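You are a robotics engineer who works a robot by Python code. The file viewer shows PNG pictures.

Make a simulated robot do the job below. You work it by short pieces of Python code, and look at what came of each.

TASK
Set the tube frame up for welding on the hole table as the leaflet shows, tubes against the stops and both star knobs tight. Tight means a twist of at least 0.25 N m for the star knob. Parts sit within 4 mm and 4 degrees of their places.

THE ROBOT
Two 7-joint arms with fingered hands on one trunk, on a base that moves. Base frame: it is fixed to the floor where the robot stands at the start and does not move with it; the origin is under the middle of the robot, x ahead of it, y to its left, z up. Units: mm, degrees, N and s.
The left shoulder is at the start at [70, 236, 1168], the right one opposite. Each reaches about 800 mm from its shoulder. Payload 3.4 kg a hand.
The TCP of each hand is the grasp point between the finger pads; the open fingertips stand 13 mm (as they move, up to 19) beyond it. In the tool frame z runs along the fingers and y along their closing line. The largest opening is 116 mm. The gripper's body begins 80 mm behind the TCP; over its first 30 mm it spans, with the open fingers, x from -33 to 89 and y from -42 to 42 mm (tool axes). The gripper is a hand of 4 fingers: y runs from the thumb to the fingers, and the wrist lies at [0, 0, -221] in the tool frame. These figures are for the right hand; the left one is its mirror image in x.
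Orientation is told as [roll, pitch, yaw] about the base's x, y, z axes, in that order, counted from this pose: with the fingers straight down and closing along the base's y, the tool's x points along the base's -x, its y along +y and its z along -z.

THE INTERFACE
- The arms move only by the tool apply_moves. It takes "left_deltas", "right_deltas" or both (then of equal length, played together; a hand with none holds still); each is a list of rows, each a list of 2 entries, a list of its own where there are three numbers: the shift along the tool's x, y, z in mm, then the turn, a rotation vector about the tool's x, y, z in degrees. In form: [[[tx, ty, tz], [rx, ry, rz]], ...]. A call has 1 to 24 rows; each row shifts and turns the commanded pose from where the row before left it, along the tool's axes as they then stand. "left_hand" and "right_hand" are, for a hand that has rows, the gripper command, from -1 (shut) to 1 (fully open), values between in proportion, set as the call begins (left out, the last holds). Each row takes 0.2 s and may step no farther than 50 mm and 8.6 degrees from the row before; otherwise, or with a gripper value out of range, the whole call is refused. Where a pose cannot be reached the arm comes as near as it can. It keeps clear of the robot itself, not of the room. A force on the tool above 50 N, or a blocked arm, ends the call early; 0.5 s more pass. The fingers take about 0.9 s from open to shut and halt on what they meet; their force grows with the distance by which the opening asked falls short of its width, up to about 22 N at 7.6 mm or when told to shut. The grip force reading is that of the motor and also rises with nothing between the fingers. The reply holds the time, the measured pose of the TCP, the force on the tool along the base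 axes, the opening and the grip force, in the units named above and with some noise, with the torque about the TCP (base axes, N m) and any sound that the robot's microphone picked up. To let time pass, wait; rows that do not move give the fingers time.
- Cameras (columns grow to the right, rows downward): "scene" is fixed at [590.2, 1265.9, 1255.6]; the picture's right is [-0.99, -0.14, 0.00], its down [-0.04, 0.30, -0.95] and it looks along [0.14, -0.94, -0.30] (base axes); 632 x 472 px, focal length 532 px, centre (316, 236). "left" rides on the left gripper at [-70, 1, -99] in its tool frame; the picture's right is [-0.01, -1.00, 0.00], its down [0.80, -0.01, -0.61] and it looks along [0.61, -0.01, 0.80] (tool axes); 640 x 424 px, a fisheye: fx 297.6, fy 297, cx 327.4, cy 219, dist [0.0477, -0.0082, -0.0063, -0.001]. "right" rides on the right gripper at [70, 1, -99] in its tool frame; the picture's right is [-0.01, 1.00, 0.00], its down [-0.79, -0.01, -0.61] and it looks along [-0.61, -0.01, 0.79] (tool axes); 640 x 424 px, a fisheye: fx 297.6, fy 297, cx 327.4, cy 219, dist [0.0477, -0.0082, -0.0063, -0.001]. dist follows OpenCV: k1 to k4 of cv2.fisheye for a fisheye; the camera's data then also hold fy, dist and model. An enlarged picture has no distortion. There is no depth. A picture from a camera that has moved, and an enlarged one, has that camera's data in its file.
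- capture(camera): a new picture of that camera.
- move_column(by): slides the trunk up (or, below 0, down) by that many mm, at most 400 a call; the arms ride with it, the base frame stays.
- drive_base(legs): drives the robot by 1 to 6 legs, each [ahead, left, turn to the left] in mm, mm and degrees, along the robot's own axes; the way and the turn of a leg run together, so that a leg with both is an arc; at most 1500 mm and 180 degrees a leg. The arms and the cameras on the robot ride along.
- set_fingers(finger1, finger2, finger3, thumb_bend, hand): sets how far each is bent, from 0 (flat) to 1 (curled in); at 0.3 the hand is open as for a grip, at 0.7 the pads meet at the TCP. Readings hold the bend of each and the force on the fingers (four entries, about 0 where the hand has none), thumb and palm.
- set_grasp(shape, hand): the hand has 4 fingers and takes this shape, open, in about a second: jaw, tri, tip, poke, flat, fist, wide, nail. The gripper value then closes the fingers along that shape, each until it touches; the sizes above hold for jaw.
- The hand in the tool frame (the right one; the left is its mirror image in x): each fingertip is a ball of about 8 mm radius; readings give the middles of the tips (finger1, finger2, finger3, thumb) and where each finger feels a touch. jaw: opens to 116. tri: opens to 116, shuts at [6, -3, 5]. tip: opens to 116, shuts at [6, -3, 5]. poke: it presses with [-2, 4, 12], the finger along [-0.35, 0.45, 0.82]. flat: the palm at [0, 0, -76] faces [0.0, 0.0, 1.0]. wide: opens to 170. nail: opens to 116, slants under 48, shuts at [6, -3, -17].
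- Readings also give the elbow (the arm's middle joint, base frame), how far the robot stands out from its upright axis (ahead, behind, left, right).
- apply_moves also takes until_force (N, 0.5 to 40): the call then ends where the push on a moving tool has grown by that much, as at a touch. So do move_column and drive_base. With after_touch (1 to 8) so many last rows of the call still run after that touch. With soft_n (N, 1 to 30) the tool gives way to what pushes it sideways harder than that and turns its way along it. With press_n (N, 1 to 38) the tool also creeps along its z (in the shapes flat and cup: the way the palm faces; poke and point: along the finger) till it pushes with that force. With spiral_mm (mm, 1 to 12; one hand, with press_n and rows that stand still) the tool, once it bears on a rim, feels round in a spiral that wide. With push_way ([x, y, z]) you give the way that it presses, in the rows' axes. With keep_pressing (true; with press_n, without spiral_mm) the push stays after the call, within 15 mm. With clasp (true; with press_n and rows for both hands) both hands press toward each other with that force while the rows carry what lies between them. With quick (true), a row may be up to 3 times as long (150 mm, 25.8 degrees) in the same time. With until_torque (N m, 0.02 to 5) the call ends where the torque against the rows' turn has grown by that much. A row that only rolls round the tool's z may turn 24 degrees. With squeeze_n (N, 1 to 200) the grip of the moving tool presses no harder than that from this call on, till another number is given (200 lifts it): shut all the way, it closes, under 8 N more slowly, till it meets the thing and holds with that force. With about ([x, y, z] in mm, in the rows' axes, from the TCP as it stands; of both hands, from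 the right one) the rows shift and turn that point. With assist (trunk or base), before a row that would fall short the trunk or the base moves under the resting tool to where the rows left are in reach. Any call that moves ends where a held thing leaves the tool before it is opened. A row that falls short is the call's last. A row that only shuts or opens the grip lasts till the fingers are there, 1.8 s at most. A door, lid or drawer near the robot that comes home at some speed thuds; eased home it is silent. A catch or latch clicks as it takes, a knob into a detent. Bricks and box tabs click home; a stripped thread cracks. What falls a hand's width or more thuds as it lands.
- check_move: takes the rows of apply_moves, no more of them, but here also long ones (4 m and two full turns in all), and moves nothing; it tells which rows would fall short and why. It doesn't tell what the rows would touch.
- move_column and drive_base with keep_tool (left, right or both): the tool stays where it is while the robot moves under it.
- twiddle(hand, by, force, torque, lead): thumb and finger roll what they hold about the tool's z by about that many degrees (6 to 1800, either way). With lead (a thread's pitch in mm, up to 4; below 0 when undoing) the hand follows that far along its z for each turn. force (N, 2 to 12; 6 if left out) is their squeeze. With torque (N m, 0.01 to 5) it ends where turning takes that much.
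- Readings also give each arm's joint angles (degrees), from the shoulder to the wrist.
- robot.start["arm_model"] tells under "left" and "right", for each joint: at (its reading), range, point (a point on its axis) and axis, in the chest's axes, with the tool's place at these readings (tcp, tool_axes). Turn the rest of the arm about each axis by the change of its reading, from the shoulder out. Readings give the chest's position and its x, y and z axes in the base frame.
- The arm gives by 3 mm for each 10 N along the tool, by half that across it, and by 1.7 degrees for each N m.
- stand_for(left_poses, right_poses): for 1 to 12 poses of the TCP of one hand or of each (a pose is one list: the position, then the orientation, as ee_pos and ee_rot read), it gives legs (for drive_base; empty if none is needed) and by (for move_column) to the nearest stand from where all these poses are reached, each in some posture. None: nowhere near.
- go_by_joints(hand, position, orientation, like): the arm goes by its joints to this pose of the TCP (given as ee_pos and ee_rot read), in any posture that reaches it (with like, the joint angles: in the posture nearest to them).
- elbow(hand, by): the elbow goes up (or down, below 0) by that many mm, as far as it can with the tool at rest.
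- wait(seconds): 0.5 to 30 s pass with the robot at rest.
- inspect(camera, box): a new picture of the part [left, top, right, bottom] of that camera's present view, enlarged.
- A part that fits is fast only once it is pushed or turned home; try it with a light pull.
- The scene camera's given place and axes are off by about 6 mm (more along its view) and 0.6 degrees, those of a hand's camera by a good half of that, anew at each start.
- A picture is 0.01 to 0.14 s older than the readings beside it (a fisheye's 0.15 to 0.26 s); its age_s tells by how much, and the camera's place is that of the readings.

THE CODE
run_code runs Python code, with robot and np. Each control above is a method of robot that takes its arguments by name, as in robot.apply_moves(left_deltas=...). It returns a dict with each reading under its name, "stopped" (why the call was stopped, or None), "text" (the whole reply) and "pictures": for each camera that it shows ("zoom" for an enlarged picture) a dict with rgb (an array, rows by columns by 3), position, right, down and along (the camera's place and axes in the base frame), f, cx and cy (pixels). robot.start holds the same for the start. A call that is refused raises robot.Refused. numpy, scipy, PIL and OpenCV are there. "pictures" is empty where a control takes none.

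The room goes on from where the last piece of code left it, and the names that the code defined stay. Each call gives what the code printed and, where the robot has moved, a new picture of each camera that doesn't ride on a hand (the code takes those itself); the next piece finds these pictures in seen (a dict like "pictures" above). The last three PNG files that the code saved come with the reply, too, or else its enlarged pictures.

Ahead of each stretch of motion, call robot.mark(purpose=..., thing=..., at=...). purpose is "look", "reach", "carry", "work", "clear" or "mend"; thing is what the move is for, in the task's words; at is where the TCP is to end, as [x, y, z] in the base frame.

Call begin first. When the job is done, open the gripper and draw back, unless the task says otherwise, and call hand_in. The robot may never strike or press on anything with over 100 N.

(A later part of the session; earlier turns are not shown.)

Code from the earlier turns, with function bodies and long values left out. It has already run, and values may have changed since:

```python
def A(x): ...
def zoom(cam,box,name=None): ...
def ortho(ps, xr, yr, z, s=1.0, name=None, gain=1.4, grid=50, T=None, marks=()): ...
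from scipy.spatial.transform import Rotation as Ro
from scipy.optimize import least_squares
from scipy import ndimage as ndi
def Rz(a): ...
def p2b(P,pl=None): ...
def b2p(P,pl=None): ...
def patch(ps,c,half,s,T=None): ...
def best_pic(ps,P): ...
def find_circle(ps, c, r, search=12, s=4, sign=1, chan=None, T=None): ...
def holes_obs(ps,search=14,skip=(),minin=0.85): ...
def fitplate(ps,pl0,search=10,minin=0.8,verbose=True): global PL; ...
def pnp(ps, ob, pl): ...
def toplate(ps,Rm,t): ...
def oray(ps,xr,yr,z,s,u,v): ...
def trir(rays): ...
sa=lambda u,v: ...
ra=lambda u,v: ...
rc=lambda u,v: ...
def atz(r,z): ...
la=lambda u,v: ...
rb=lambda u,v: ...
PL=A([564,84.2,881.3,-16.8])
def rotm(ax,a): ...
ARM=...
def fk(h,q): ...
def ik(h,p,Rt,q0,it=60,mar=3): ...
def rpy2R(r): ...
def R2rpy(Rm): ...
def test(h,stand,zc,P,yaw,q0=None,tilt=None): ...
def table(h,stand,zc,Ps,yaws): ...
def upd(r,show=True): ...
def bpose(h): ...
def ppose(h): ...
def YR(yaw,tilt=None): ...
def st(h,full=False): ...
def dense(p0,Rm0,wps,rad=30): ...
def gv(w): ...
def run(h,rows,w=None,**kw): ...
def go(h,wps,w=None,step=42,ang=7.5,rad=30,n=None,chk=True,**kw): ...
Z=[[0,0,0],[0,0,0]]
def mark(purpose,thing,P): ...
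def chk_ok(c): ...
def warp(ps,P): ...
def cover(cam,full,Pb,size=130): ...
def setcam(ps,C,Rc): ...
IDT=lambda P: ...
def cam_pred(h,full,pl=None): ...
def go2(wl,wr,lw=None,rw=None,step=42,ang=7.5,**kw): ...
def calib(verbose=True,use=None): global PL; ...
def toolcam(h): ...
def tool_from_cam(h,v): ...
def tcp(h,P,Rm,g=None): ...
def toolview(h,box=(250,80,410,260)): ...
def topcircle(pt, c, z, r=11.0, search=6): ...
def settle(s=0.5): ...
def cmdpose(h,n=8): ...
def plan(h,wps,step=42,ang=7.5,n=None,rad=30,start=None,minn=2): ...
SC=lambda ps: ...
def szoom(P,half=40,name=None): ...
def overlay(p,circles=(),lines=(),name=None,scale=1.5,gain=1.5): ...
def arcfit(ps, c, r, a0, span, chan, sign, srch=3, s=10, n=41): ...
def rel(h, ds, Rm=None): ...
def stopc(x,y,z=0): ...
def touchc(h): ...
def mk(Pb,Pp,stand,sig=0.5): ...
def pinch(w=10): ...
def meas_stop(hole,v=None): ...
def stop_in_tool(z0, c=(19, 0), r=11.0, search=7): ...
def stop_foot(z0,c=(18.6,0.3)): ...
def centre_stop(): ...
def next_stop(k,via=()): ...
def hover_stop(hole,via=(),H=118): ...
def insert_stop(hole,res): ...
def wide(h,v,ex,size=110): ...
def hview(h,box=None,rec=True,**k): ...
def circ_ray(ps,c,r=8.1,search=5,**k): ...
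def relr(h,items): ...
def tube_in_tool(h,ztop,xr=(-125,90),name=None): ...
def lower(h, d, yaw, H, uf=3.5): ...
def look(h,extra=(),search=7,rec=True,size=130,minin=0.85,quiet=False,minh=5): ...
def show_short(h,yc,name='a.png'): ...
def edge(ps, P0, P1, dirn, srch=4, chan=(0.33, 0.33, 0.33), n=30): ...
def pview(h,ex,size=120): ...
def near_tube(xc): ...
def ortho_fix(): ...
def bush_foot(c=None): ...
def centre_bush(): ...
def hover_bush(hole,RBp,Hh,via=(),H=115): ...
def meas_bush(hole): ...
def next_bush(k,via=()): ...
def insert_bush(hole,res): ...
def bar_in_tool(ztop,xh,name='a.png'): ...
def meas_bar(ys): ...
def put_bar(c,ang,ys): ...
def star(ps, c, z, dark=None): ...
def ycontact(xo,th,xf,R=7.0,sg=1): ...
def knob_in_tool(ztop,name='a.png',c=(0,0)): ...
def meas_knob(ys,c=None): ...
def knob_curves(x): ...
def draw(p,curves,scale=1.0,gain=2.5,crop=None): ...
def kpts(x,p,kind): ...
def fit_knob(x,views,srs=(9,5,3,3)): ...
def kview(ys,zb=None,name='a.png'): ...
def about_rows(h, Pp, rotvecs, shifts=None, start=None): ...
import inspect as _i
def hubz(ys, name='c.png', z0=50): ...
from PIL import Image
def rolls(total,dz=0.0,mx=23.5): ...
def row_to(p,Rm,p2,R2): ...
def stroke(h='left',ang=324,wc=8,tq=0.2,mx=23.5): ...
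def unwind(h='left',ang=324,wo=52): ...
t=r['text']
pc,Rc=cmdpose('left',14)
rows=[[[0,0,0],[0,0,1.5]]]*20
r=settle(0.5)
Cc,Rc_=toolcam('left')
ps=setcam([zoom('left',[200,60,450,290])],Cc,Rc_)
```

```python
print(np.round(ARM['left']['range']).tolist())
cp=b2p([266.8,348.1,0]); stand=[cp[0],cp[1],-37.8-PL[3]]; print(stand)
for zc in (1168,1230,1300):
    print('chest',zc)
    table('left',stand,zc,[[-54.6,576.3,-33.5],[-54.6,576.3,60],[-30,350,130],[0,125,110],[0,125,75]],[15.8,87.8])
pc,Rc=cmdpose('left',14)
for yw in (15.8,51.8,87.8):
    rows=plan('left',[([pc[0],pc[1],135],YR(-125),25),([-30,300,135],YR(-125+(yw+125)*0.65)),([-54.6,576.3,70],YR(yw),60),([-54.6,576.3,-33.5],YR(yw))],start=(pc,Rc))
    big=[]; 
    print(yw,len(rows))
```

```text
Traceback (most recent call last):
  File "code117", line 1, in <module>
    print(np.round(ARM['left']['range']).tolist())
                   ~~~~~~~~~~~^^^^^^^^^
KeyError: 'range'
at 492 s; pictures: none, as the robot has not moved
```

```python
print(list(ARM['left'].keys()))
am=robot.start['arm_model']['left']
try: print([j['range'] for j in am['joints']])
except Exception as e: print(str(am)[:900])
cp=b2p([266.8,348.1,0]); stand=[cp[0],cp[1],-37.8-PL[3]]; print(np.round(stand,1))
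for zc in (1168,1230,1300):
    print('chest',zc)
    table('left',stand,zc,[[-54.6,576.3,-33.5],[-54.6,576.3,60],[-30,350,130],[0,125,110],[0,125,75]],[15.8,87.8])
```

```text
['at', 'rng', 'pt', 'ax', 'tcp', 'R']
{'at': [106.99, 50.98, -69.38, 114.17, -64.37, 115.17, -18.98], 'range': [[-66.0, 170.0], [-23.0, 147.0], [-147.0, 147.0], [2.0, 144.0], [-164.0, 164.0], [-115.0, 115.0], [-172.0, 172.0]], 'point': [[66.6, 168.8, 0.3], [66.6, 235.7, 0.4], [116.0, 299.5, 15.6], [248.1, 431.3, 67.0], [299.2, 361.6, 119.8], [359.6, 185.0, 207.8], [359.9, 185.0, 152.8]], 'axis': [[0.0, -1.0, -0.0003], [-0.295, -0.0003, 0.9555], [-0.6015, -0.7769, -0.186], [0.5376, -0.2215, -0.8136], [-0.2928, 0.8558, -0.4265], [0.9455, 0.3257, 0.0045], [-0.0047, -0.0003, 1.0]], 'slides': [False, False, False, False, False, False, False], 'tcp': [360.6, 185.0, -13.6], 'tool_axes': [[-1.0, -0.0006, -0.0047], [-0.0006, 1.0, 0.0003], [0.0047, 0.0003, -1.0]]}
[-357.7  167.3  -22.2]
chest 1168
[-54.6, 576.3, -33.5]  | y15.8 e0 [62, 142, -103, 134, -95, 53, -61] | y87.8 e0 [62, 142, -103, 134, -95, 52, 11]
[-54.6, 576.3, 60]  | y15.8 e59 [86, 144, -98, 139, -93, 82, -60] | y87.8 e69 [66, 144, -94, 140, -87, 64, 11]
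[-30, 350, 130]  | y15.8 e44 [100, 96, -83, 141, -69, 105, -3] | y87.8 e44 [104, 96, -87, 141, -69, 105, 69]
[0, 125, 110]  | y15.8 e0 [95, 42, -87, 126, -82, 93, 33] | y87.8 e0 [101, 42, -92, 126, -80, 89, 105]
[0, 125, 75]  | y15.8 e0 [91, 42, -89, 127, -88, 91, 33] | y87.8 e0 [96, 42, -94, 127, -86, 87, 105]
chest 1230
[-54.6, 576.3, -33.5]  | y15.8 e0 [78, 137, -121, 127, -108, 54, -58] | y87.8 e0 [82, 139, -122, 127, -110, 57, 13]
[-54.6, 576.3, 60]  | y15.8 e3 [40, 144, -90, 135, -80, 42, -66] | y87.8 e3 [40, 144, -90, 135, -80, 41, 6]
[-30, 350, 130]  | y15.8 e50 [89, 96, -90, 141, -81, 94, -7] | y87.8 e50 [93, 96, -94, 141, -81, 95, 65]
[0, 125, 110]  | y15.8 e0 [88, 42, -92, 127, -93, 89, 33] | y87.8 e0 [93, 41, -96, 127, -91, 85, 105]
[0, 125, 75]  | y15.8 e0 [84, 41, -94, 126, -99, 86, 33] | y87.8 e0 [88, 41, -98, 126, -97, 83, 106]
chest 1300
[-54.6, 576.3, -33.5]  | y15.8 e0 [73, 121, -131, 117, -113, 37, -47] | y87.8 e0 [79, 124, -134, 117, -114, 41, 22]
[-54.6, 576.3, 60]  | y15.8 e0 [80, 141, -117, 130, -106, 60, -61] | y87.8 e0 [84, 143, -118, 130, -108, 63, 10]
[-30, 350, 130]  | y15.8 e43 [79, 95, -99, 141, -96, 81, -6] | y87.8 e43 [83, 95, -103, 141, -97, 81, 66]
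[0, 125, 110]  | y15.8 e0 [79, 41, -97, 124, -104, 83, 33] | y87.8 e0 [83, 40, -100, 124, -103, 81, 105]
[0, 125, 75]  | y15.8 e0 [75, 40, -99, 121, -109, 80, 32] | y87.8 e0 [78, 40, -102, 122, -108, 79, 105]
at 492 s; pictures: none, as the robot has not moved
```

```python
pc,Rc=cmdpose('left',14)
mark('clear','star knob',[pc[0],pc[1],pc[2]+130])
r=upd(robot.apply_moves(left_deltas=[Z],left_hand=gv(56))); st('left')
assert r['left_width']>50
r=upd(robot.move_column(by=130)); print(r['stopped']); st('left',True); st('right')
pc,Rc=cmdpose('left',14); print(pc.round(1),R2rpy(Rc).round(1))
y0=R2rpy(Rc)[2]
wps=[([70,330,150],YR(y0+(15.8-y0)*0.6),200),([-35,565,50],YR(13),40),([-54.6,576.3,15],YR(15.8))]
rows=plan('left',wps,start=(pc,Rc)); print(len(rows))
c=robot.check_move(left_deltas=rows[:24]); print(c['text'][:400])
overlay(szoom([0,-125,55],45),[([0,-125,43.5],11)],scale=1.4,gain=2.0,name='c.png');
```

```text
t=493.7 left: plate pos [-1.000e-01 -1.261e+02  7.380e+01] rpy [  -0.5    0.4 -129.2] F [ 0.4 -0.4  0.3] T [ 0.02 -0.01  0.01] w 56.2 g 0.0 ff [0.0, 0.0, 0.0, 0.1, 0.1, 0.1] q [93, -13, -92, 61, -87, 90, -124]
None
t=496.0 left: plate pos [-1.000e-01 -1.264e+02  2.031e+02] rpy [  -0.5    0.4 -129.2] F [1.1 0.2 0.3] T [-0.01 -0.02  0.01] w 56.2 g 0.1 ff [0.1, 0.1, 0.0, 0.0, 0.0, 0.0] q [92, -13, -91, 61, -87, 90, -124]
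  tips [[-19.2, 36.0, 4.8], [18.9, 35.8, 5.0], [19.2, -37.2, 5.7], [-19.7, -36.4, 5.1]] bend [0.51, 0.5, 0.51, 0.51] chest [264.4, 346.2, 1300.3]
t=496.0 right: plate pos [ -11.4 -351.9  281. ] rpy [-0.1 -0.2 90.2] F [0.4 0.6 0.7] T [-0.02  0.    0.01] w 39.1 g 0.1 ff [0.1, 0.0, 0.0, 0.0, 0.1, 0.0] q [86, 56, -70, 84, -94, 107, 4]
[  -0.3 -125.5  203.7] [  -0.4    0.4 -129.3]
22
every row is in reach
left fingertips at the last pose, as now bent (base frame): [[686.0, 697.0, 890.0], [648.0, 696.0, 890.0], [648.0, 624.0, 890.0], [686.0, 625.0, 890.0]]
at 496 s; pictures: scene, c.png
```

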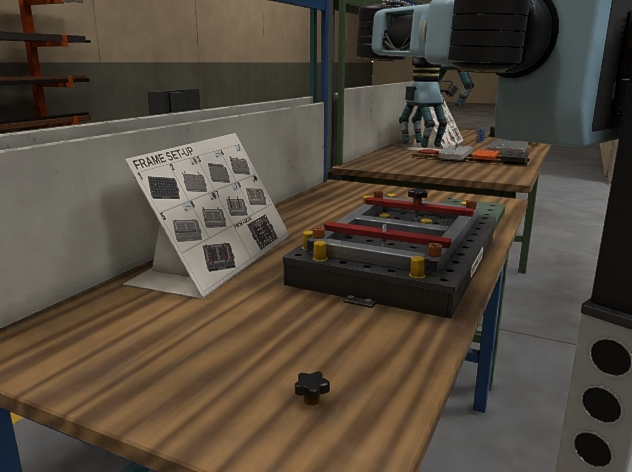

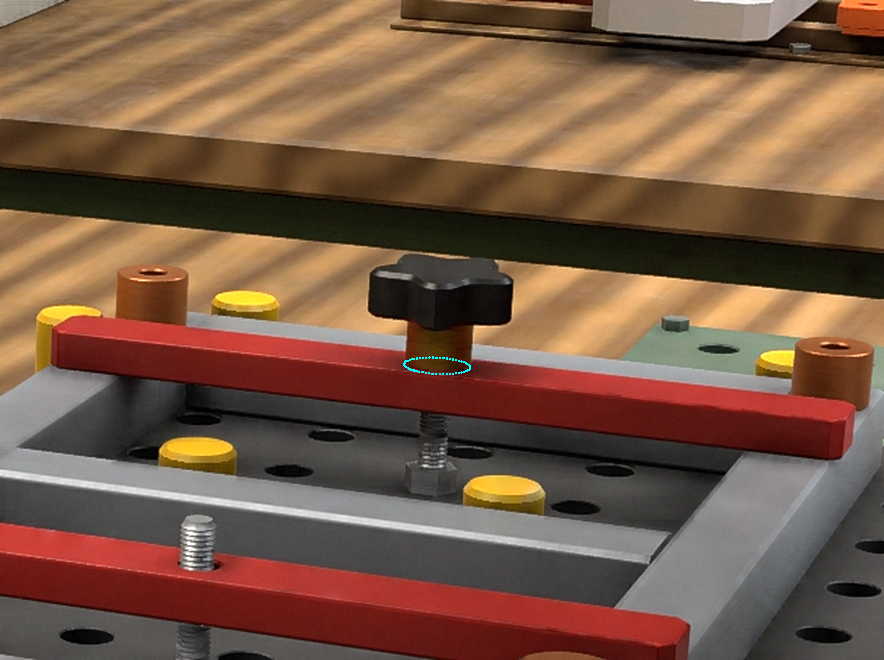

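```python
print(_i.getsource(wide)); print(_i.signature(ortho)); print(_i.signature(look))
v=look('left'); print(type(v), list(v.keys()) if isinstance(v,dict) else len(v))
```

```text
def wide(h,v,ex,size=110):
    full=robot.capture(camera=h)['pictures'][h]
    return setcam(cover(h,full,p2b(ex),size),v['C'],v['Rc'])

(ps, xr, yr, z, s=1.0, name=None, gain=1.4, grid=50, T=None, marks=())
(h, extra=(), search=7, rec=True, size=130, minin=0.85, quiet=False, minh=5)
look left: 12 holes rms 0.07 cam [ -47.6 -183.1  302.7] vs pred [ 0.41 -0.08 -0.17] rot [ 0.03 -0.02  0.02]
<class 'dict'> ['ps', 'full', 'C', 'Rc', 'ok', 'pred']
at 496 s; pictures: 2891_zoom.png, 2892_zoom.png, 2893_zoom.png
```

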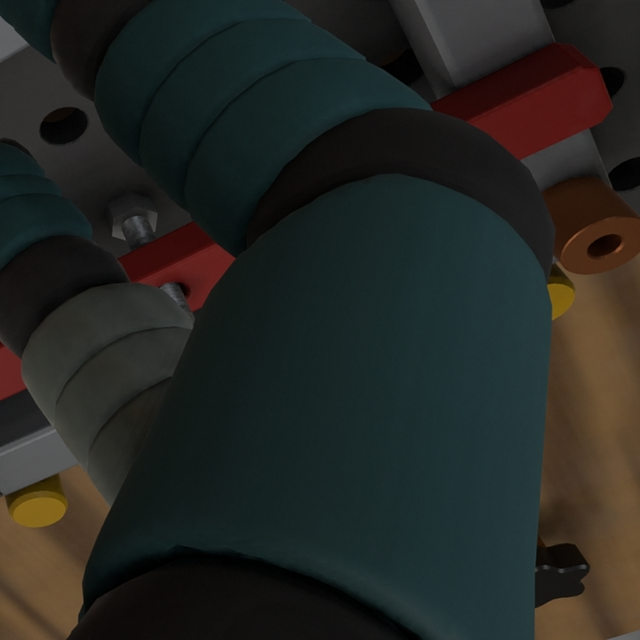

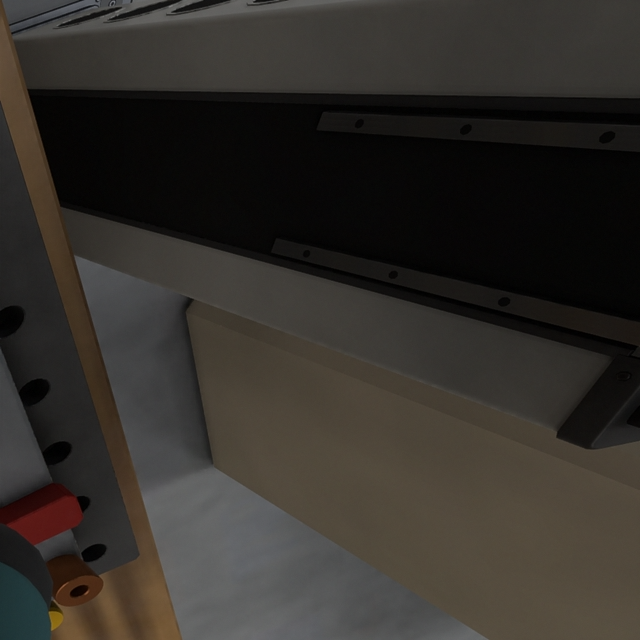

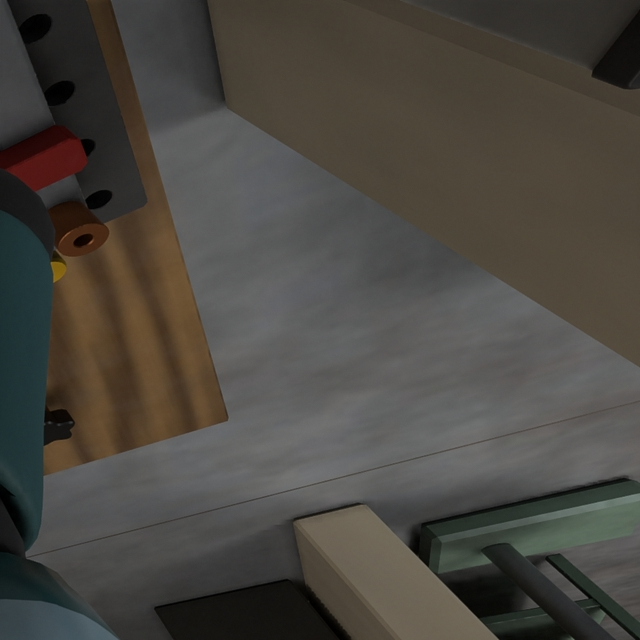

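```python
_=ortho(v['ps'],(-190,190),(-270,200),43.5,2.4,'a.png',gain=1.8,grid=50,marks=[(x,ys+d) for x in(-135,135) for ys in(-125,125) for d in (-12.5,12.5)])
```

```text
at 496 s; pictures: a.png
```

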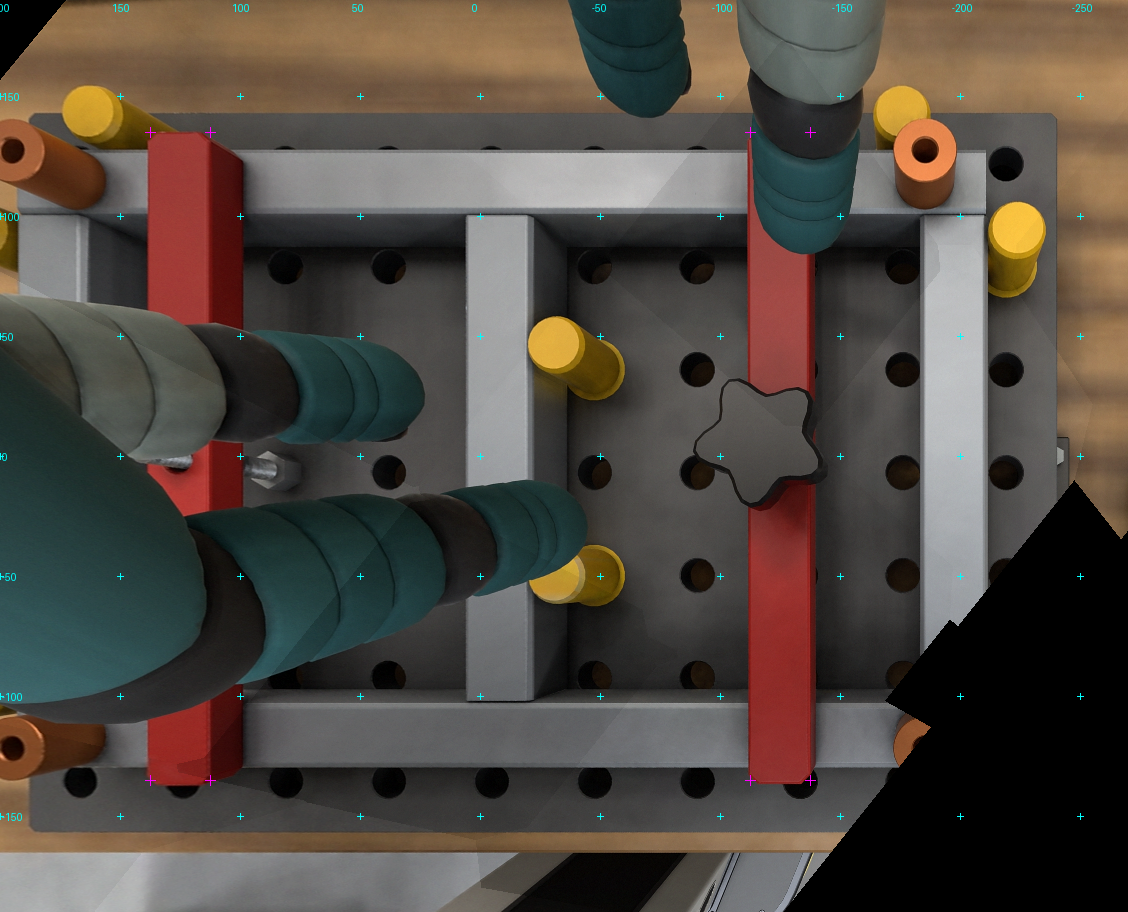

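```python
mark('reach','star knob',[-54.6,576.3,-33.5])
r=run('left',rows); print(r['stopped']); st('left')
settle(0.7); st('left')
pz=ppose('left')[0][2]
k=knob_in_tool(pz+32.5)
```

```text
None
t=501.6 left: plate pos [-54.8 575.4  14.6] rpy [-0.3  0.1 16. ] F [0.6 1.2 0.5] T [ 0.01 -0.02  0.02] w 56.2 g 0.2 ff [0.1, 0.1, 0.0, 0.0, 0.0, 0.1] q [78, 132, -124, 124, -110, 50, -55]
t=502.3 left: plate pos [-54.8 575.2  14.6] rpy [-0.3  0.2 15.9] F [0.3 0.5 0.5] T [ 0.01  0.01 -0.01] w 56.2 g 0.1 ff [0.0, 0.0, 0.0, 0.0, 0.1, 0.0] q [78, 132, -124, 124, -110, 50, -55]
knob [-6.600e-01  2.280e+00  2.089e+01  3.800e+00  8.000e-02  2.000e-02] 0.09
at 502 s; pictures: scene, a.png
```

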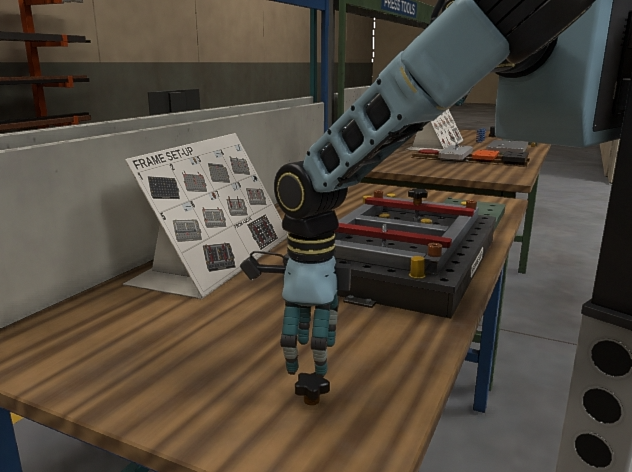

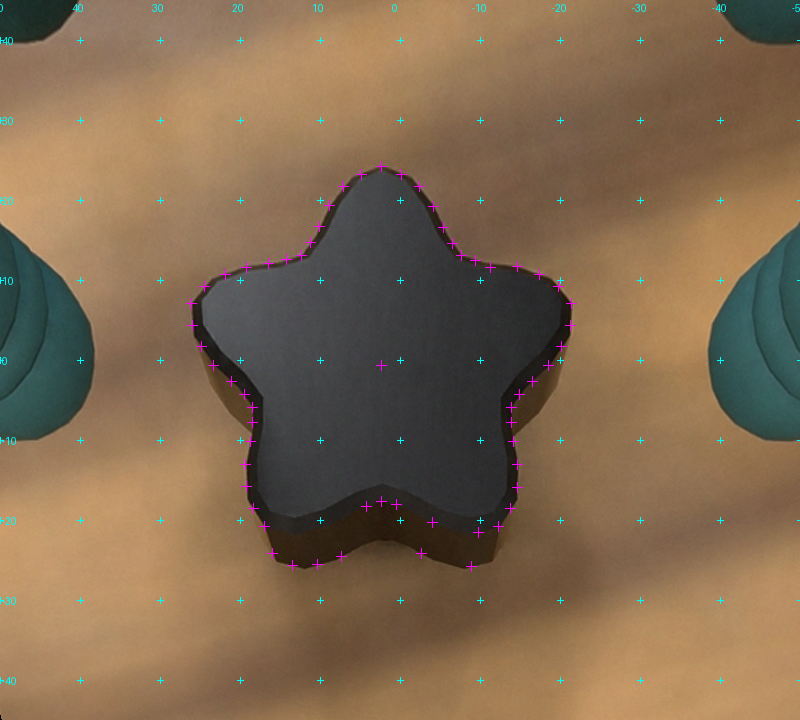

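```python
d=A([k[0],k[1],0]); 
rows=[[(d*f+A([0,0,z])).round(2).tolist(),[0,0,0]] for f,z in ((0.6,13),(0.4,20),(0,12),(0,4.6))]
r=run('left',rows); st('left')
settle(0.5); st('left')
k2=knob_in_tool(ppose('left')[0][2]+32.5)
```

```text
t=503.7 left: plate pos [-55.4 578.7 -35.7] rpy [-0.4  0.3 16. ] F [ 0.8 -0.1  0. ] T [-0.01  0.05 -0.03] w 56.2 g 0.1 ff [0.0, 0.0, 0.1, 0.0, 0.0, 0.0] q [82, 125, -135, 117, -114, 43, -52]
t=504.2 left: plate pos [-55.3 578.2 -35.9] rpy [-0.4  0.3 15.9] F [0.6 0.3 0.4] T [ 0.    0.   -0.01] w 56.2 g 0.0 ff [0.0, 0.1, 0.0, 0.1, 0.1, 0.0] q [82, 125, -135, 117, -114, 43, -52]
knob [-1.050e+00 -3.600e-01  2.089e+01  3.830e+00  7.198e+01  4.000e-02] 0.14
at 504 s; pictures: scene, a.png
```

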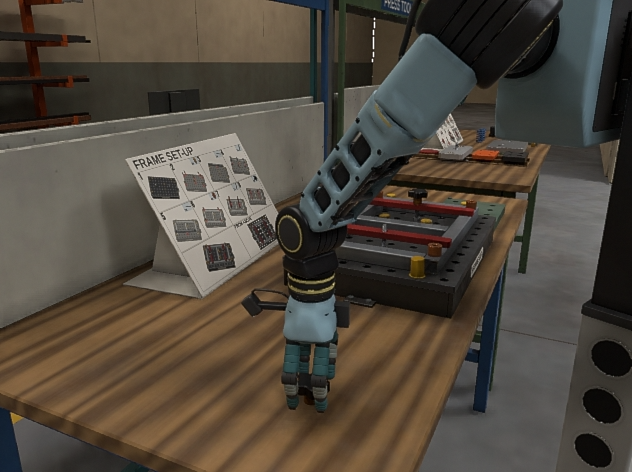

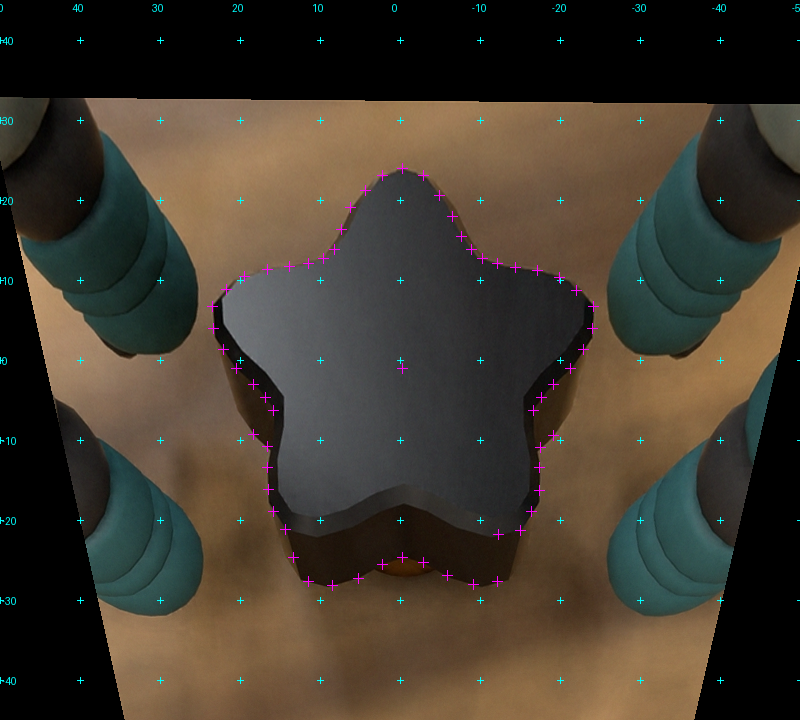

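```python
r=upd(robot.apply_moves(left_deltas=[Z],left_hand=gv(8))); print(r['stopped']); st('left',True); print(r['left_touch'])
zt=ppose('left')[0][2]+32.5
Cc,Rc_=toolcam('left'); ps=setcam([zoom('left',[225,70,425,270])],Cc,Rc_)
th=np.radians(np.arange(0,360,6)); rr=20.89+3.83*np.cos(5*th)
_=ortho(ps,(-45,45),(-50,50),zt,8,'a.png',gain=2.0,grid=10,marks=[(k2[0]+a*np.cos(t),k2[1]+a*np.sin(t)) for a,t in zip(rr,th)])
overlay(szoom([-55,577,-40],40),[],scale=1.4,gain=2.0,name='c.png');
```

```text
None
t=505.9 left: plate pos [-55.3 578.3 -36.1] rpy [-0.4  0.4 15.9] F [ 0.3  0.1 -0.7] T [-0.03 -0.01 -0.01] w 25.0 g 17.9 ff [17.6, 9.2, 8.1, 0.0, 18.7, 0.0] q [82, 125, -135, 117, -114, 43, -52]
  tips [[-19.7, 22.2, 5.5], [19.4, 13.5, 2.2], [19.2, -11.9, 1.6], [-19.3, -20.5, 3.9]] bend [0.6, 0.68, 0.69, 0.61] chest [264.9, 350.0, 1299.5]
[[-16.4, 18.5, 4.7], [17.4, 8.5, 0.6], [17.2, -7.1, 0.1], [-16.4, -15.8, 4.2]]
at 506 s; pictures: scene, a.png, c.png
```

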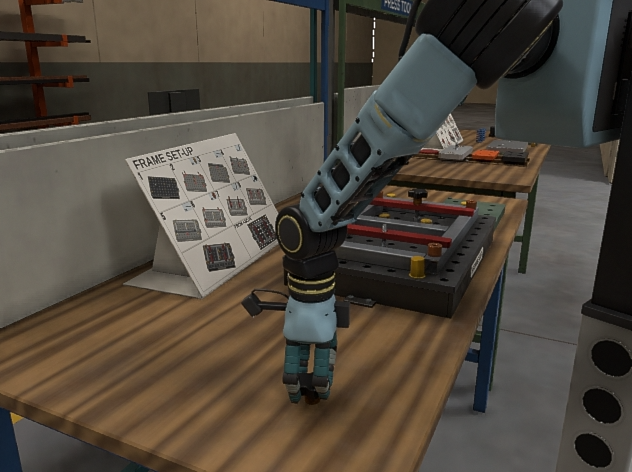

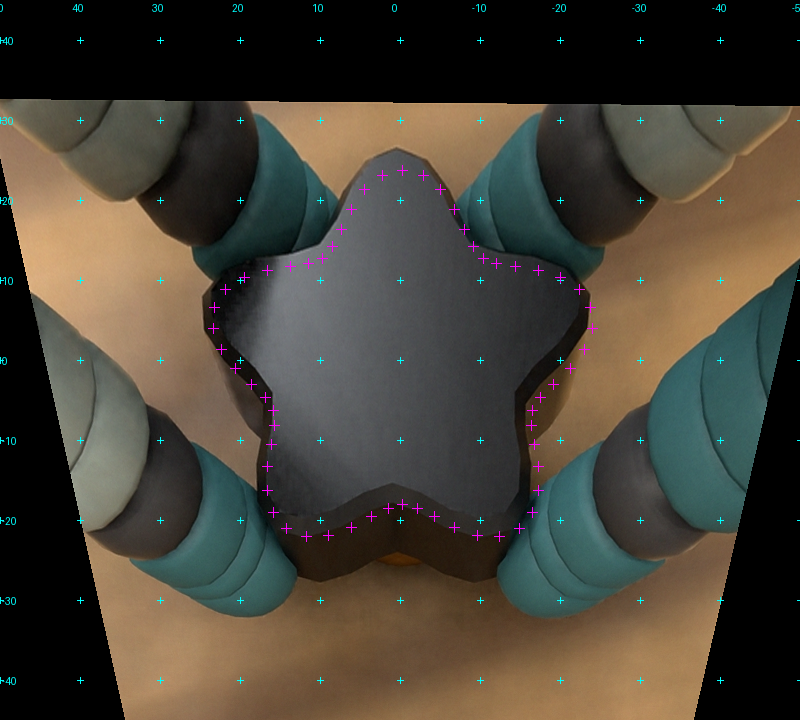

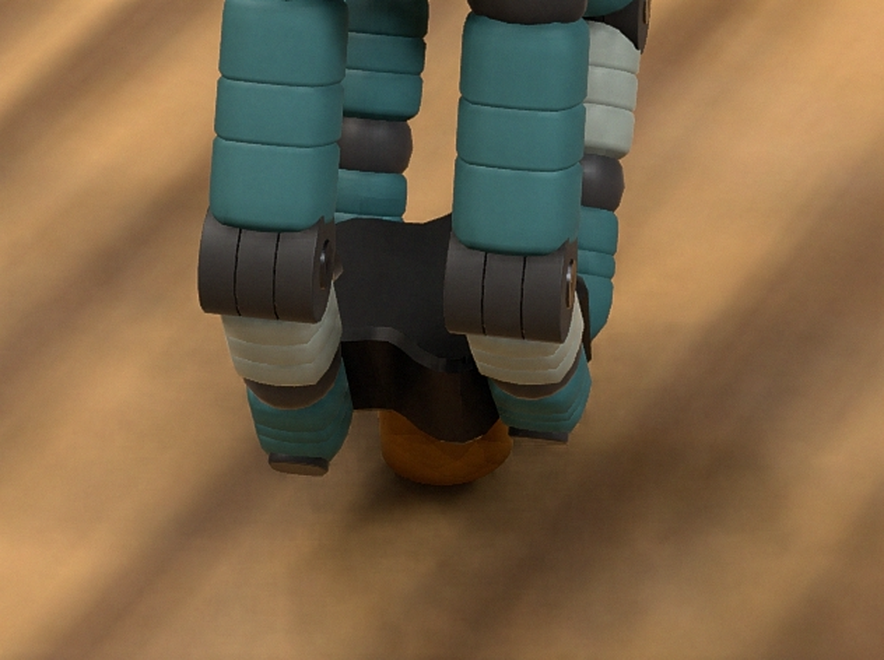

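```python
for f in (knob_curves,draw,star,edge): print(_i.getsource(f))
ps_closed=ps
```

```text
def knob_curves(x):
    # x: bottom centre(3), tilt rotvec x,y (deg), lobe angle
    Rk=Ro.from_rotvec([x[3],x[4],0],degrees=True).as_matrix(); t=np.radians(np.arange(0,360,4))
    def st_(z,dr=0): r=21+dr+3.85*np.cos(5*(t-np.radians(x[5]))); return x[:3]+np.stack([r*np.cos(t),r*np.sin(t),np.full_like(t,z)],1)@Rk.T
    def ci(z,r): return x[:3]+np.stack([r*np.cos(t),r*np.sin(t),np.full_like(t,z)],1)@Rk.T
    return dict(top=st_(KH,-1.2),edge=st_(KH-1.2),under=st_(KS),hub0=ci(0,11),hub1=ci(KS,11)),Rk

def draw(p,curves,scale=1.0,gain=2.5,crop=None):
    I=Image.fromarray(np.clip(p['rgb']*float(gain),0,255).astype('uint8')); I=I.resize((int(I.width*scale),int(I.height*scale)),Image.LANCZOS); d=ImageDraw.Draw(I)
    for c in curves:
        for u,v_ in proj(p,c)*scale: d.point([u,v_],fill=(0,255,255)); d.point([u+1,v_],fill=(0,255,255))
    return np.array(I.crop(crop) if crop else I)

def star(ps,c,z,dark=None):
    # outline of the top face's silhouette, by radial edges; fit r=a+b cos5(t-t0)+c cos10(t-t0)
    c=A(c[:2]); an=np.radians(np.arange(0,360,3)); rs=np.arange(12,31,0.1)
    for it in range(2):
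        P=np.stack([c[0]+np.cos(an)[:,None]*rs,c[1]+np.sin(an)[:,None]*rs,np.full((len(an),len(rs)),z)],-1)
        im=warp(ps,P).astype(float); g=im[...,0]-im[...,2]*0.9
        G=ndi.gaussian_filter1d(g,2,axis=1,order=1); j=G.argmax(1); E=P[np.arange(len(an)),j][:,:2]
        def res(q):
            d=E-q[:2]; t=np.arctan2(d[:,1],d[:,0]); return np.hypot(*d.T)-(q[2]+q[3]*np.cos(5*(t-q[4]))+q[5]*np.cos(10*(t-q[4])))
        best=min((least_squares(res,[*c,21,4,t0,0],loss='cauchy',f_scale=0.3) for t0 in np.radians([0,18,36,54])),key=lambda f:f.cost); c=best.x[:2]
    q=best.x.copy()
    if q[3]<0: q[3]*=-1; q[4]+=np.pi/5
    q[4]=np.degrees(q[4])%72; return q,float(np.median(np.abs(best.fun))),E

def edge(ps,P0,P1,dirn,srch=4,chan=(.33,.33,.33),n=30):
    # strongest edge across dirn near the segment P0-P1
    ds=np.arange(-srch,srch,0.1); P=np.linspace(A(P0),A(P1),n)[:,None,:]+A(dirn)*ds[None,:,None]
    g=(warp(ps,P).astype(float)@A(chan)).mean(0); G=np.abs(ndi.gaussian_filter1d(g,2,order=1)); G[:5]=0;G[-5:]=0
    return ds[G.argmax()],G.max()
at 506 s; pictures: none, as the robot has not moved
```

```python
def top_fit(ps,x0,name='a.png',a0=19.75,free_a=False):
    # x: centre(3), tilt rotvec x,y (deg), lobe deg, b, c, a
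    C=A(ps[0]['position']); x=A(list(x0)+[3.85,0,a0],float)
    an=np.radians(np.arange(0,360,2.0))
    def frame(x): return Ro.from_rotvec([x[3],x[4],0],degrees=True).as_matrix()
    def rad(x,t): u=t-np.radians(x[5]); return x[8]+x[6]*np.cos(5*u)+x[7]*np.cos(10*u)
    for srch in (2.2,0.8,0.6):
        Rk=frame(x); r_=rad(x,an); P2=np.stack([r_*np.cos(an),r_*np.sin(an)],1)
        T=np.roll(P2,-1,0)-np.roll(P2,1,0); N=np.stack([T[:,1],-T[:,0]],1); N/=np.linalg.norm(N,axis=1)[:,None]
        ds=np.arange(-srch-0.6,srch+0.6,0.04); Q=P2[:,None]+N[:,None]*ds[None,:,None]
        P=x[:3]+np.concatenate([Q,np.zeros(Q.shape[:2]+(1,))],-1)@Rk.T
        im=np.log(warp(ps,P).astype(float)+6); G=np.linalg.norm(ndi.gaussian_filter1d(im,3,axis=1,order=1),axis=-1); G[:,np.abs(ds)>srch]=0
        j=[]
        for g in G:
            pk=[i for i in range(1,len(g)-1) if g[i]>=g[i-1] and g[i]>g[i+1] and g[i]>0.4*g.max()]
            j.append(pk[0] if pk else g.argmax())
        E=P[np.arange(len(an)),j]; D=E-C
        def res(y):
            z=x.copy(); z[:len(y)]=y; Rk=frame(z); n=Rk[:,2]; s=((z[:3]-C)@n)/(D@n); L=(C+D*s[:,None]-z[:3])@Rk
            t=np.arctan2(L[:,1],L[:,0]); dr=(rad(z,t+1e-3)-rad(z,t))/1e-3/rad(z,t)
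            return (np.hypot(L[:,0],L[:,1])-rad(z,t))/np.sqrt(1+dr**2)
        f=least_squares(res,x[:8],loss='cauchy',f_scale=0.12); x[:8]=f.x
    n=frame(x)[:,2]; s=(x[2]-C[2])/D[:,2]; M=C+D*s[:,None]
    ortho(ps,(-35,35),(-40,40),x[2],10,name,gain=2.5,grid=100,marks=[tuple(m[:2]) for m in M[::3]])
    print('top',x.round(2),'med',np.median(np.abs(f.fun)).round(3),'axis',n.round(3),'foot',(x[:3]+32*n).round(2)); return x,n
x,n=top_fit(ps_closed,[-0.5,0.3,-4.4,0,2.5,0])
```

```text
Traceback (most recent call last):
  File "code126", line 26, in <module>
    x,n=top_fit(ps_closed,[-0.5,0.3,-4.4,0,2.5,0])
        ~~~~~~~^^^^^^^^^^^^^^^^^^^^^^^^^^^^^^^^^^^
  File "code126", line 3, in top_fit
    C=A(ps[0]['position']); x=A(list(x0)+[3.85,0,a0],float)
                              ~^^^^^^^^^^^^^^^^^^^^^^^^^^^^
TypeError: A() takes 1 positional argument but 2 were given
at 506 s; pictures: none, as the robot has not moved
```

```python
_A=A
def A(x,*a): return _A(x)
x,n=top_fit(ps_closed,[-0.5,0.3,-4.4,0,2.5,0])
```

```text
top [ 0.98  0.83 -3.83  1.26  2.66 -0.75  3.88  0.31 19.75] med 0.047 axis [ 0.046 -0.022  0.999] foot [ 2.46  0.13 28.12]
at 506 s; pictures: a.png
```

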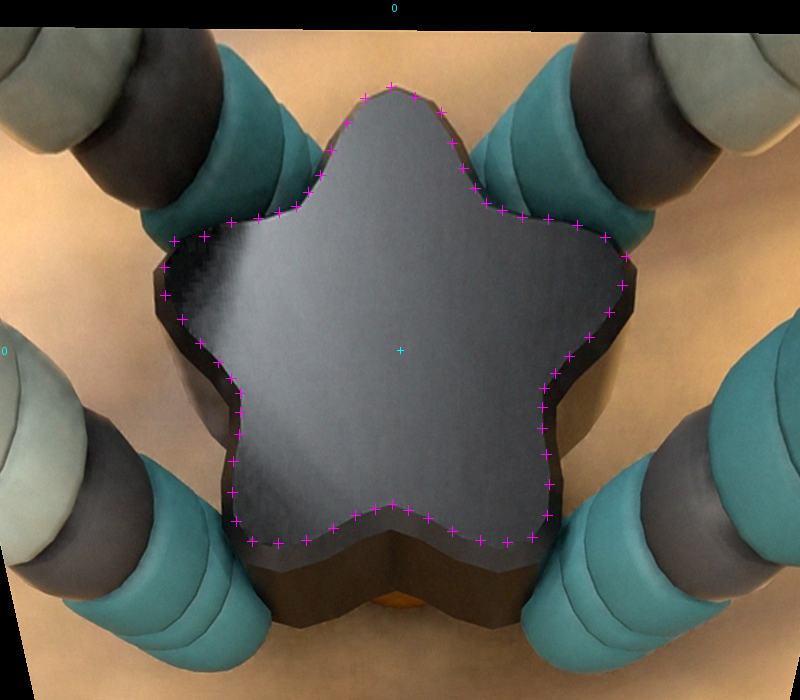

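```python
import os
fs=sorted(os.listdir('pics'))[-12:]; print(fs)
for f in fs:
    if f.endswith('zoom.png'):
        I=Image.open('pics/'+f); print(f,I.size,str(I.info)[:230])
```

```text
['994_zoom.json', '994_zoom.png', '995_zoom.json', '995_zoom.png', '996_zoom.json', '996_zoom.png', '997_zoom.json', '997_zoom.png', '998_zoom.json', '998_zoom.png', '999_zoom.json', '999_zoom.png']
994_zoom.png (640, 640) {}
995_zoom.png (640, 640) {}
996_zoom.png (640, 640) {}
997_zoom.png (640, 640) {}
998_zoom.png (640, 640) {}
999_zoom.png (640, 640) {}
at 506 s; pictures: none, as the robot has not moved
```

```python
import json
fs=sorted([f for f in os.listdir('pics') if f.endswith('zoom.png')],key=lambda f:int(f.split('_')[0]))[-4:]
for f in fs: print(f,open('pics/'+f[:-3]+'json').read()[:260])
f=fs[-3]; j=json.load(open('pics/'+f[:-3]+'json'))
p=dict(ps_closed[0]); p['rgb']=np.array(Image.open('pics/'+f).convert('RGB'))
print(p['f'],p['cx'],p['cy'])
x0,n0=top_fit([p],[-0.7,-0.36,-3.2,0,0,0],name='b.png')
print(ppose('left')[1].T@A([0,0,-1]))
```

```text
2896_zoom.png {"position": [739.9, 662.5, 994.3], "right": [0.0147, -0.9999, 0.005], "down": [-0.7919, -0.0085, 0.6106], "along": [-0.6105, -0.0129, -0.7919], "f": 850.7, "cx": 328.2, "cy": 483.0, "age_s": 0.239}
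2900_zoom.png {"position": [738.4, 664.4, 945.6], "right": [0.0162, -0.9999, 0.005], "down": [-0.7922, -0.0098, 0.6102], "along": [-0.6101, -0.0138, -0.7922], "f": 850.7, "cx": 328.2, "cy": 483.0, "age_s": 0.216}
2903_zoom.png {"position": [738.4, 664.6, 945.4], "right": [0.0162, -0.9999, 0.0049], "down": [-0.7921, -0.0098, 0.6103], "along": [-0.6102, -0.0138, -0.7922], "f": 850.7, "cx": 328.2, "cy": 483.0, "age_s": 0.233}
2904_zoom.png {"position": [590.1, 1265.9, 1255.6], "right": [-0.9895, -0.1445, 0.0], "down": [-0.044, 0.3009, -0.9526], "along": [0.1377, -0.9426, -0.3041], "f": 3140.0, "cx": 339.6, "cy": -649.0, "age_s": 0.109}
850.7 328.2 483.0
top [ 1.24 -0.38 -2.19 -0.26 -0.5   0.18  3.91  0.32 19.75] med 0.045 axis [-0.009  0.005  1.   ] foot [ 0.95 -0.24 29.81]
[-0.00698126  0.00698109  0.99995126]
at 506 s; pictures: b.png
```

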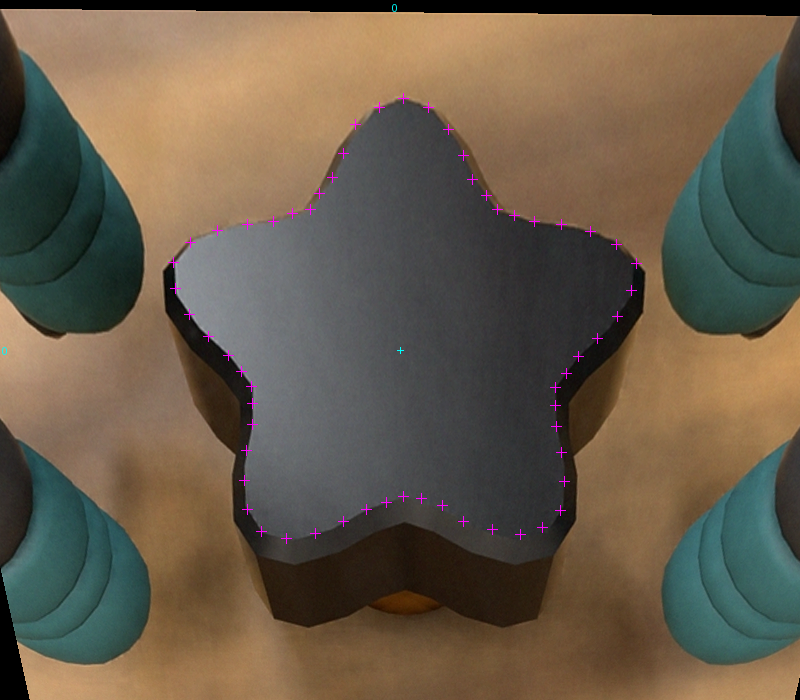

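```python
xk,nk=top_fit(ps_closed,[0,0.8,-5.3,1.26,2.66,-0.75],a0=19.45,name='b.png')
footT=xk[:3]+32*nk
def upright(yaw,n):
    Q=Ro.align_vectors([[0,0,1]],[n])[0].as_matrix()   # Q@n = z
    return YR(yaw)@Q
Rt=upright(143,nk); print((Rt@nk).round(4),R2rpy(Rt).round(1))
pt=A([0,125,69])-Rt@footT; print(pt.round(1))
pc,Rc=cmdpose('left',14); print(pc.round(1))
wps=[([pc[0],pc[1],0],Rc,20),([-25,555,75],YR(25),50),([75,330,150],YR(85),200),([pt[0],pt[1]+5,130],Rt,25),(pt,Rt)]
rows=plan('left',wps,start=(pc,Rc),step=45,ang=8.2); print(len(rows))
c=robot.check_move(left_deltas=rows[:24]); print(c['text'][:300])
```

```text
top [-0.16  0.8  -5.3   1.29  2.64 -0.76  3.81  0.3  19.45] med 0.044 axis [ 0.046 -0.023  0.999] foot [ 1.31  0.08 26.65]
[-0. -0. -1.] [  1.3  -2.6 143. ]
[  0.3 125.6  95.7]
[-56.2 577.7 -36.4]
20
every row is in reach
left fingertips at the last pose, as now bent (base frame): [[571.0, 214.0, 975.0], [601.0, 189.0, 976.0], [621.0, 204.0, 976.0], [605.0, 240.0, 975.0]]
at 506 s; pictures: scene, b.png
```

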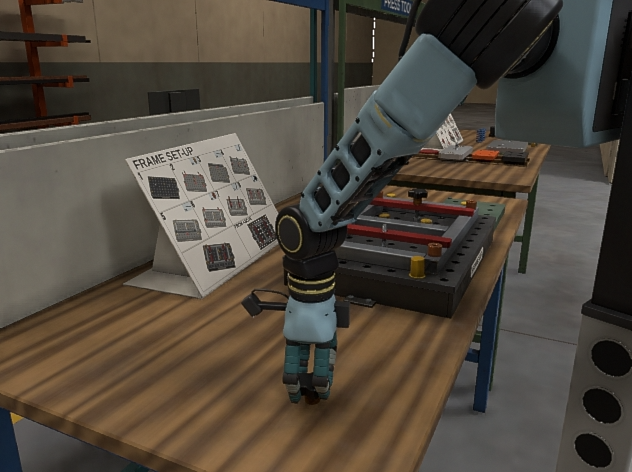

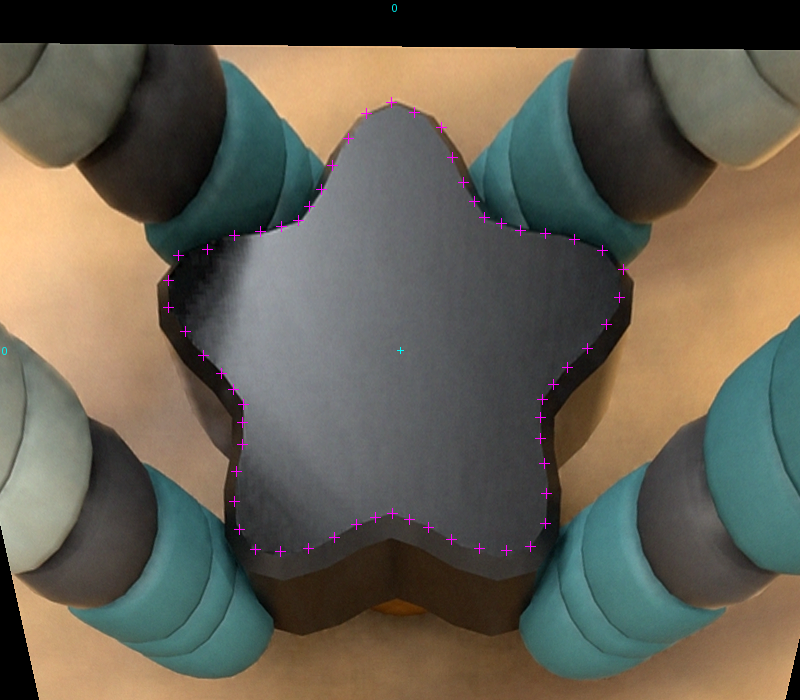

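```python
mark('carry','star knob',[0.3,125.6,78])
r=run('left',rows); print(r['stopped']); st('left',True)
settle(0.8); st('left',True)
def knob_world(name='a.png'):
    global xk,nk,footT
    Cc,Rc_=toolcam('left'); ps=setcam([zoom('left',[225,70,425,270])],Cc,Rc_)
    xk,nk=top_fit(ps,list(xk[:6]),a0=19.45,name=name); footT=xk[:3]+32*nk
    v=look('left',minin=0.6,rec=False); pT,RT=tool_from_cam('left',v)
    p_,R_=ppose('left')
    f=pT+RT@footT; print('ok',v['ok'],'tool cam',pT.round(2),R2rpy(RT).round(2),'foot',f.round(2),'axis',(RT@nk).round(3),'| by readings',(p_+R_@footT).round(2),(R_@nk).round(3))
    return f,RT@nk
f,ax=knob_world()
overlay(szoom([0,125,62],24),[([0,125,43.5],11),([0,125,57],4),(f.tolist(),11)],scale=1.4,gain=2.3,name='c.png');
```

```text
None
t=510.5 left: plate pos [-1.000e-01  1.235e+02  9.890e+01] rpy [  1.3  -2.7 142.9] F [ 0.4 -0.3 -0.7] T [-0.04 -0.   -0.04] w 25.0 g 22.7 ff [24.6, 16.3, 14.6, 0.0, 24.6, 0.0] q [84, 40, -102, 121, -99, 78, 158]
  tips [[-19.2, 21.7, 4.1], [19.2, 11.3, 3.3], [18.2, -11.2, 2.8], [-19.2, -19.9, 3.0]] bend [0.61, 0.68, 0.68, 0.6] chest [264.4, 348.3, 1297.5]
t=511.3 left: plate pos [ -0.2 123.1  99. ] rpy [  1.4  -2.6 142.9] F [ 0.4 -0.1 -1.5] T [ 0.   -0.01 -0.04] w 25.1 g 22.1 ff [25.0, 16.4, 15.1, 0.0, 24.5, 0.0] q [84, 40, -102, 121, -99, 78, 158]
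  tips [[-19.2, 21.7, 4.1], [18.5, 11.5, 2.4], [18.2, -11.2, 2.8], [-19.2, -19.9, 3.0]] bend [0.61, 0.68, 0.68, 0.6] chest [264.4, 348.0, 1297.5]
top [ 1.28 -0.17 -5.44  0.32  0.55  0.32  3.81  0.31 19.45] med 0.046 axis [ 0.01  -0.006  1.   ] foot [ 1.59 -0.34 26.56]
look left: 9 holes rms 0.13 cam [-52.7 167.8 201.6] vs pred [0.49 0.48 0.93] rot [-0.03 -0.    0.02]
ok True tool cam [  0.43 122.69  98.13] [  1.42  -2.48 142.94] foot [  0.59 122.17  71.53] axis [-0.039  0.005 -0.999] | by readings [-7.0000e-02  1.2261e+02  7.2370e+01] [-0.04   0.007 -0.999]
at 511 s; pictures: scene, a.png, c.png
```

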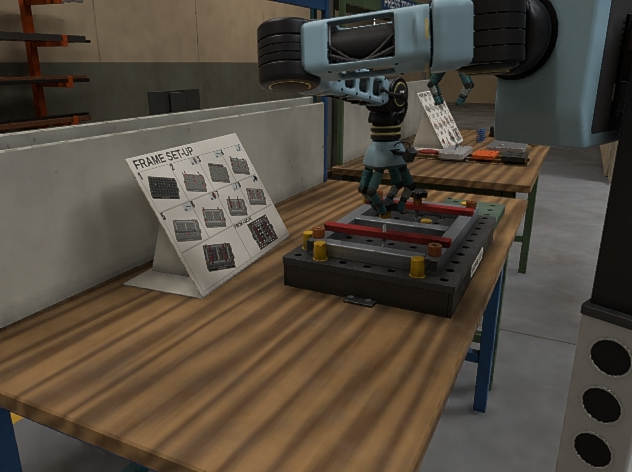

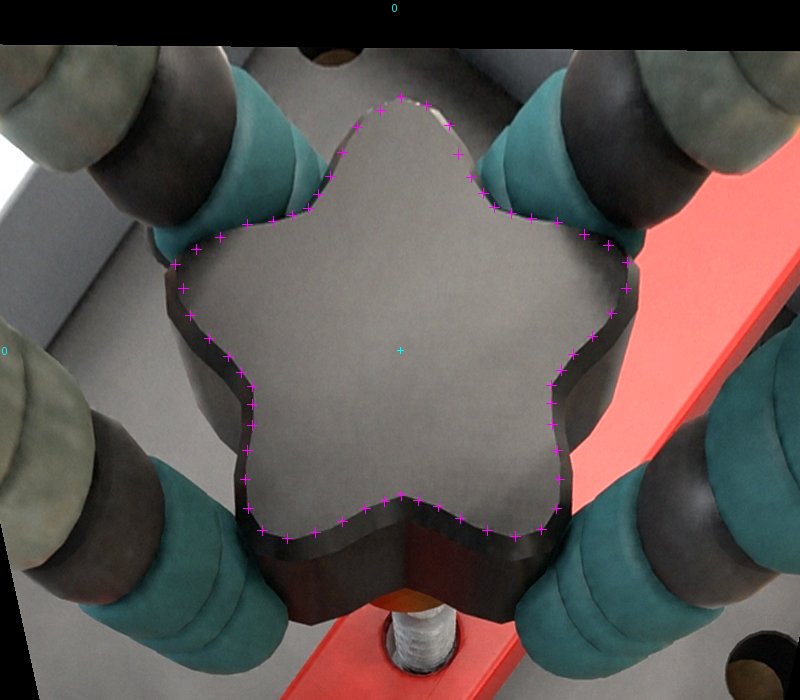

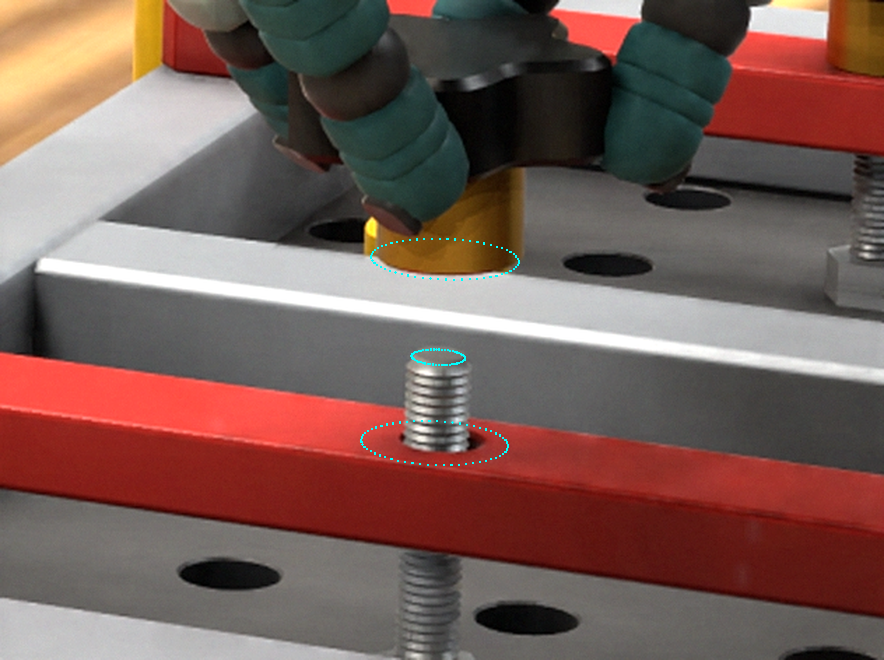

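```python
pc,Rc=cmdpose('left',14); p_,R_=ppose('left'); print(pc.round(2),R2rpy(Rc).round(2))
w=np.degrees(np.cross(ax,[0,0,-1])); print(w.round(2))
fc=pc+Rc@footT
d=A([-0.3,2.0,-9.0])
rows=about_rows('left',fc,[w*0.5,w*0.5,w*0],[d*0.4,d*0.45,d*0.15],start=(pc,Rc))
r=run('left',rows); settle(0.8); st('left',True)
f,ax=knob_world()
overlay(szoom([0,125,62],20),[([0,125,43.5],11),([0,125,57],4),(f.tolist(),11)],scale=1.4,gain=2.3,name='c.png');
print(cmdpose('left',14)[0].round(2))
```

```text
[  0.47 125.67  96.78] [  1.39  -2.55 142.84]
[-0.28 -2.21 -0.  ]
t=514.3 left: plate pos [ -1.6 127.   88.5] rpy [  0.2  -0.7 143.1] F [ 0.3 -1.3 -0.6] T [0.01 0.   0.05] w 24.6 g 22.0 ff [25.7, 16.7, 14.5, 0.0, 25.2, 0.0] q [84, 40, -104, 123, -104, 78, 160]
  tips [[-19.2, 21.7, 4.1], [18.6, 12.4, 3.0], [18.2, -11.2, 2.8], [-19.2, -19.9, 3.0]] bend [0.61, 0.68, 0.68, 0.6] chest [264.4, 348.0, 1297.5]
top [ 1.43 -0.2  -5.3   0.37  0.08  0.27  3.82  0.31 19.45] med 0.043 axis [ 0.001 -0.006  1.   ] foot [ 1.48 -0.41 26.7 ]
look left: 11 holes rms 0.15 cam [-57.2 171.8 189.6] vs pred [ 1.12 -0.73 -0.78] rot [-0.13 -0.02 -0.03]
ok True tool cam [ -0.21 126.06  88.47] [  0.34  -0.56 142.94] foot [  0.91 125.52  61.75] axis [-0.006  0.005 -1.   ] | by readings [ -0.5  126.61  61.75] [-0.007  0.009 -1.   ]
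[ -0.8  127.94  87.6 ]
at 514 s; pictures: scene, a.png, c.png
```

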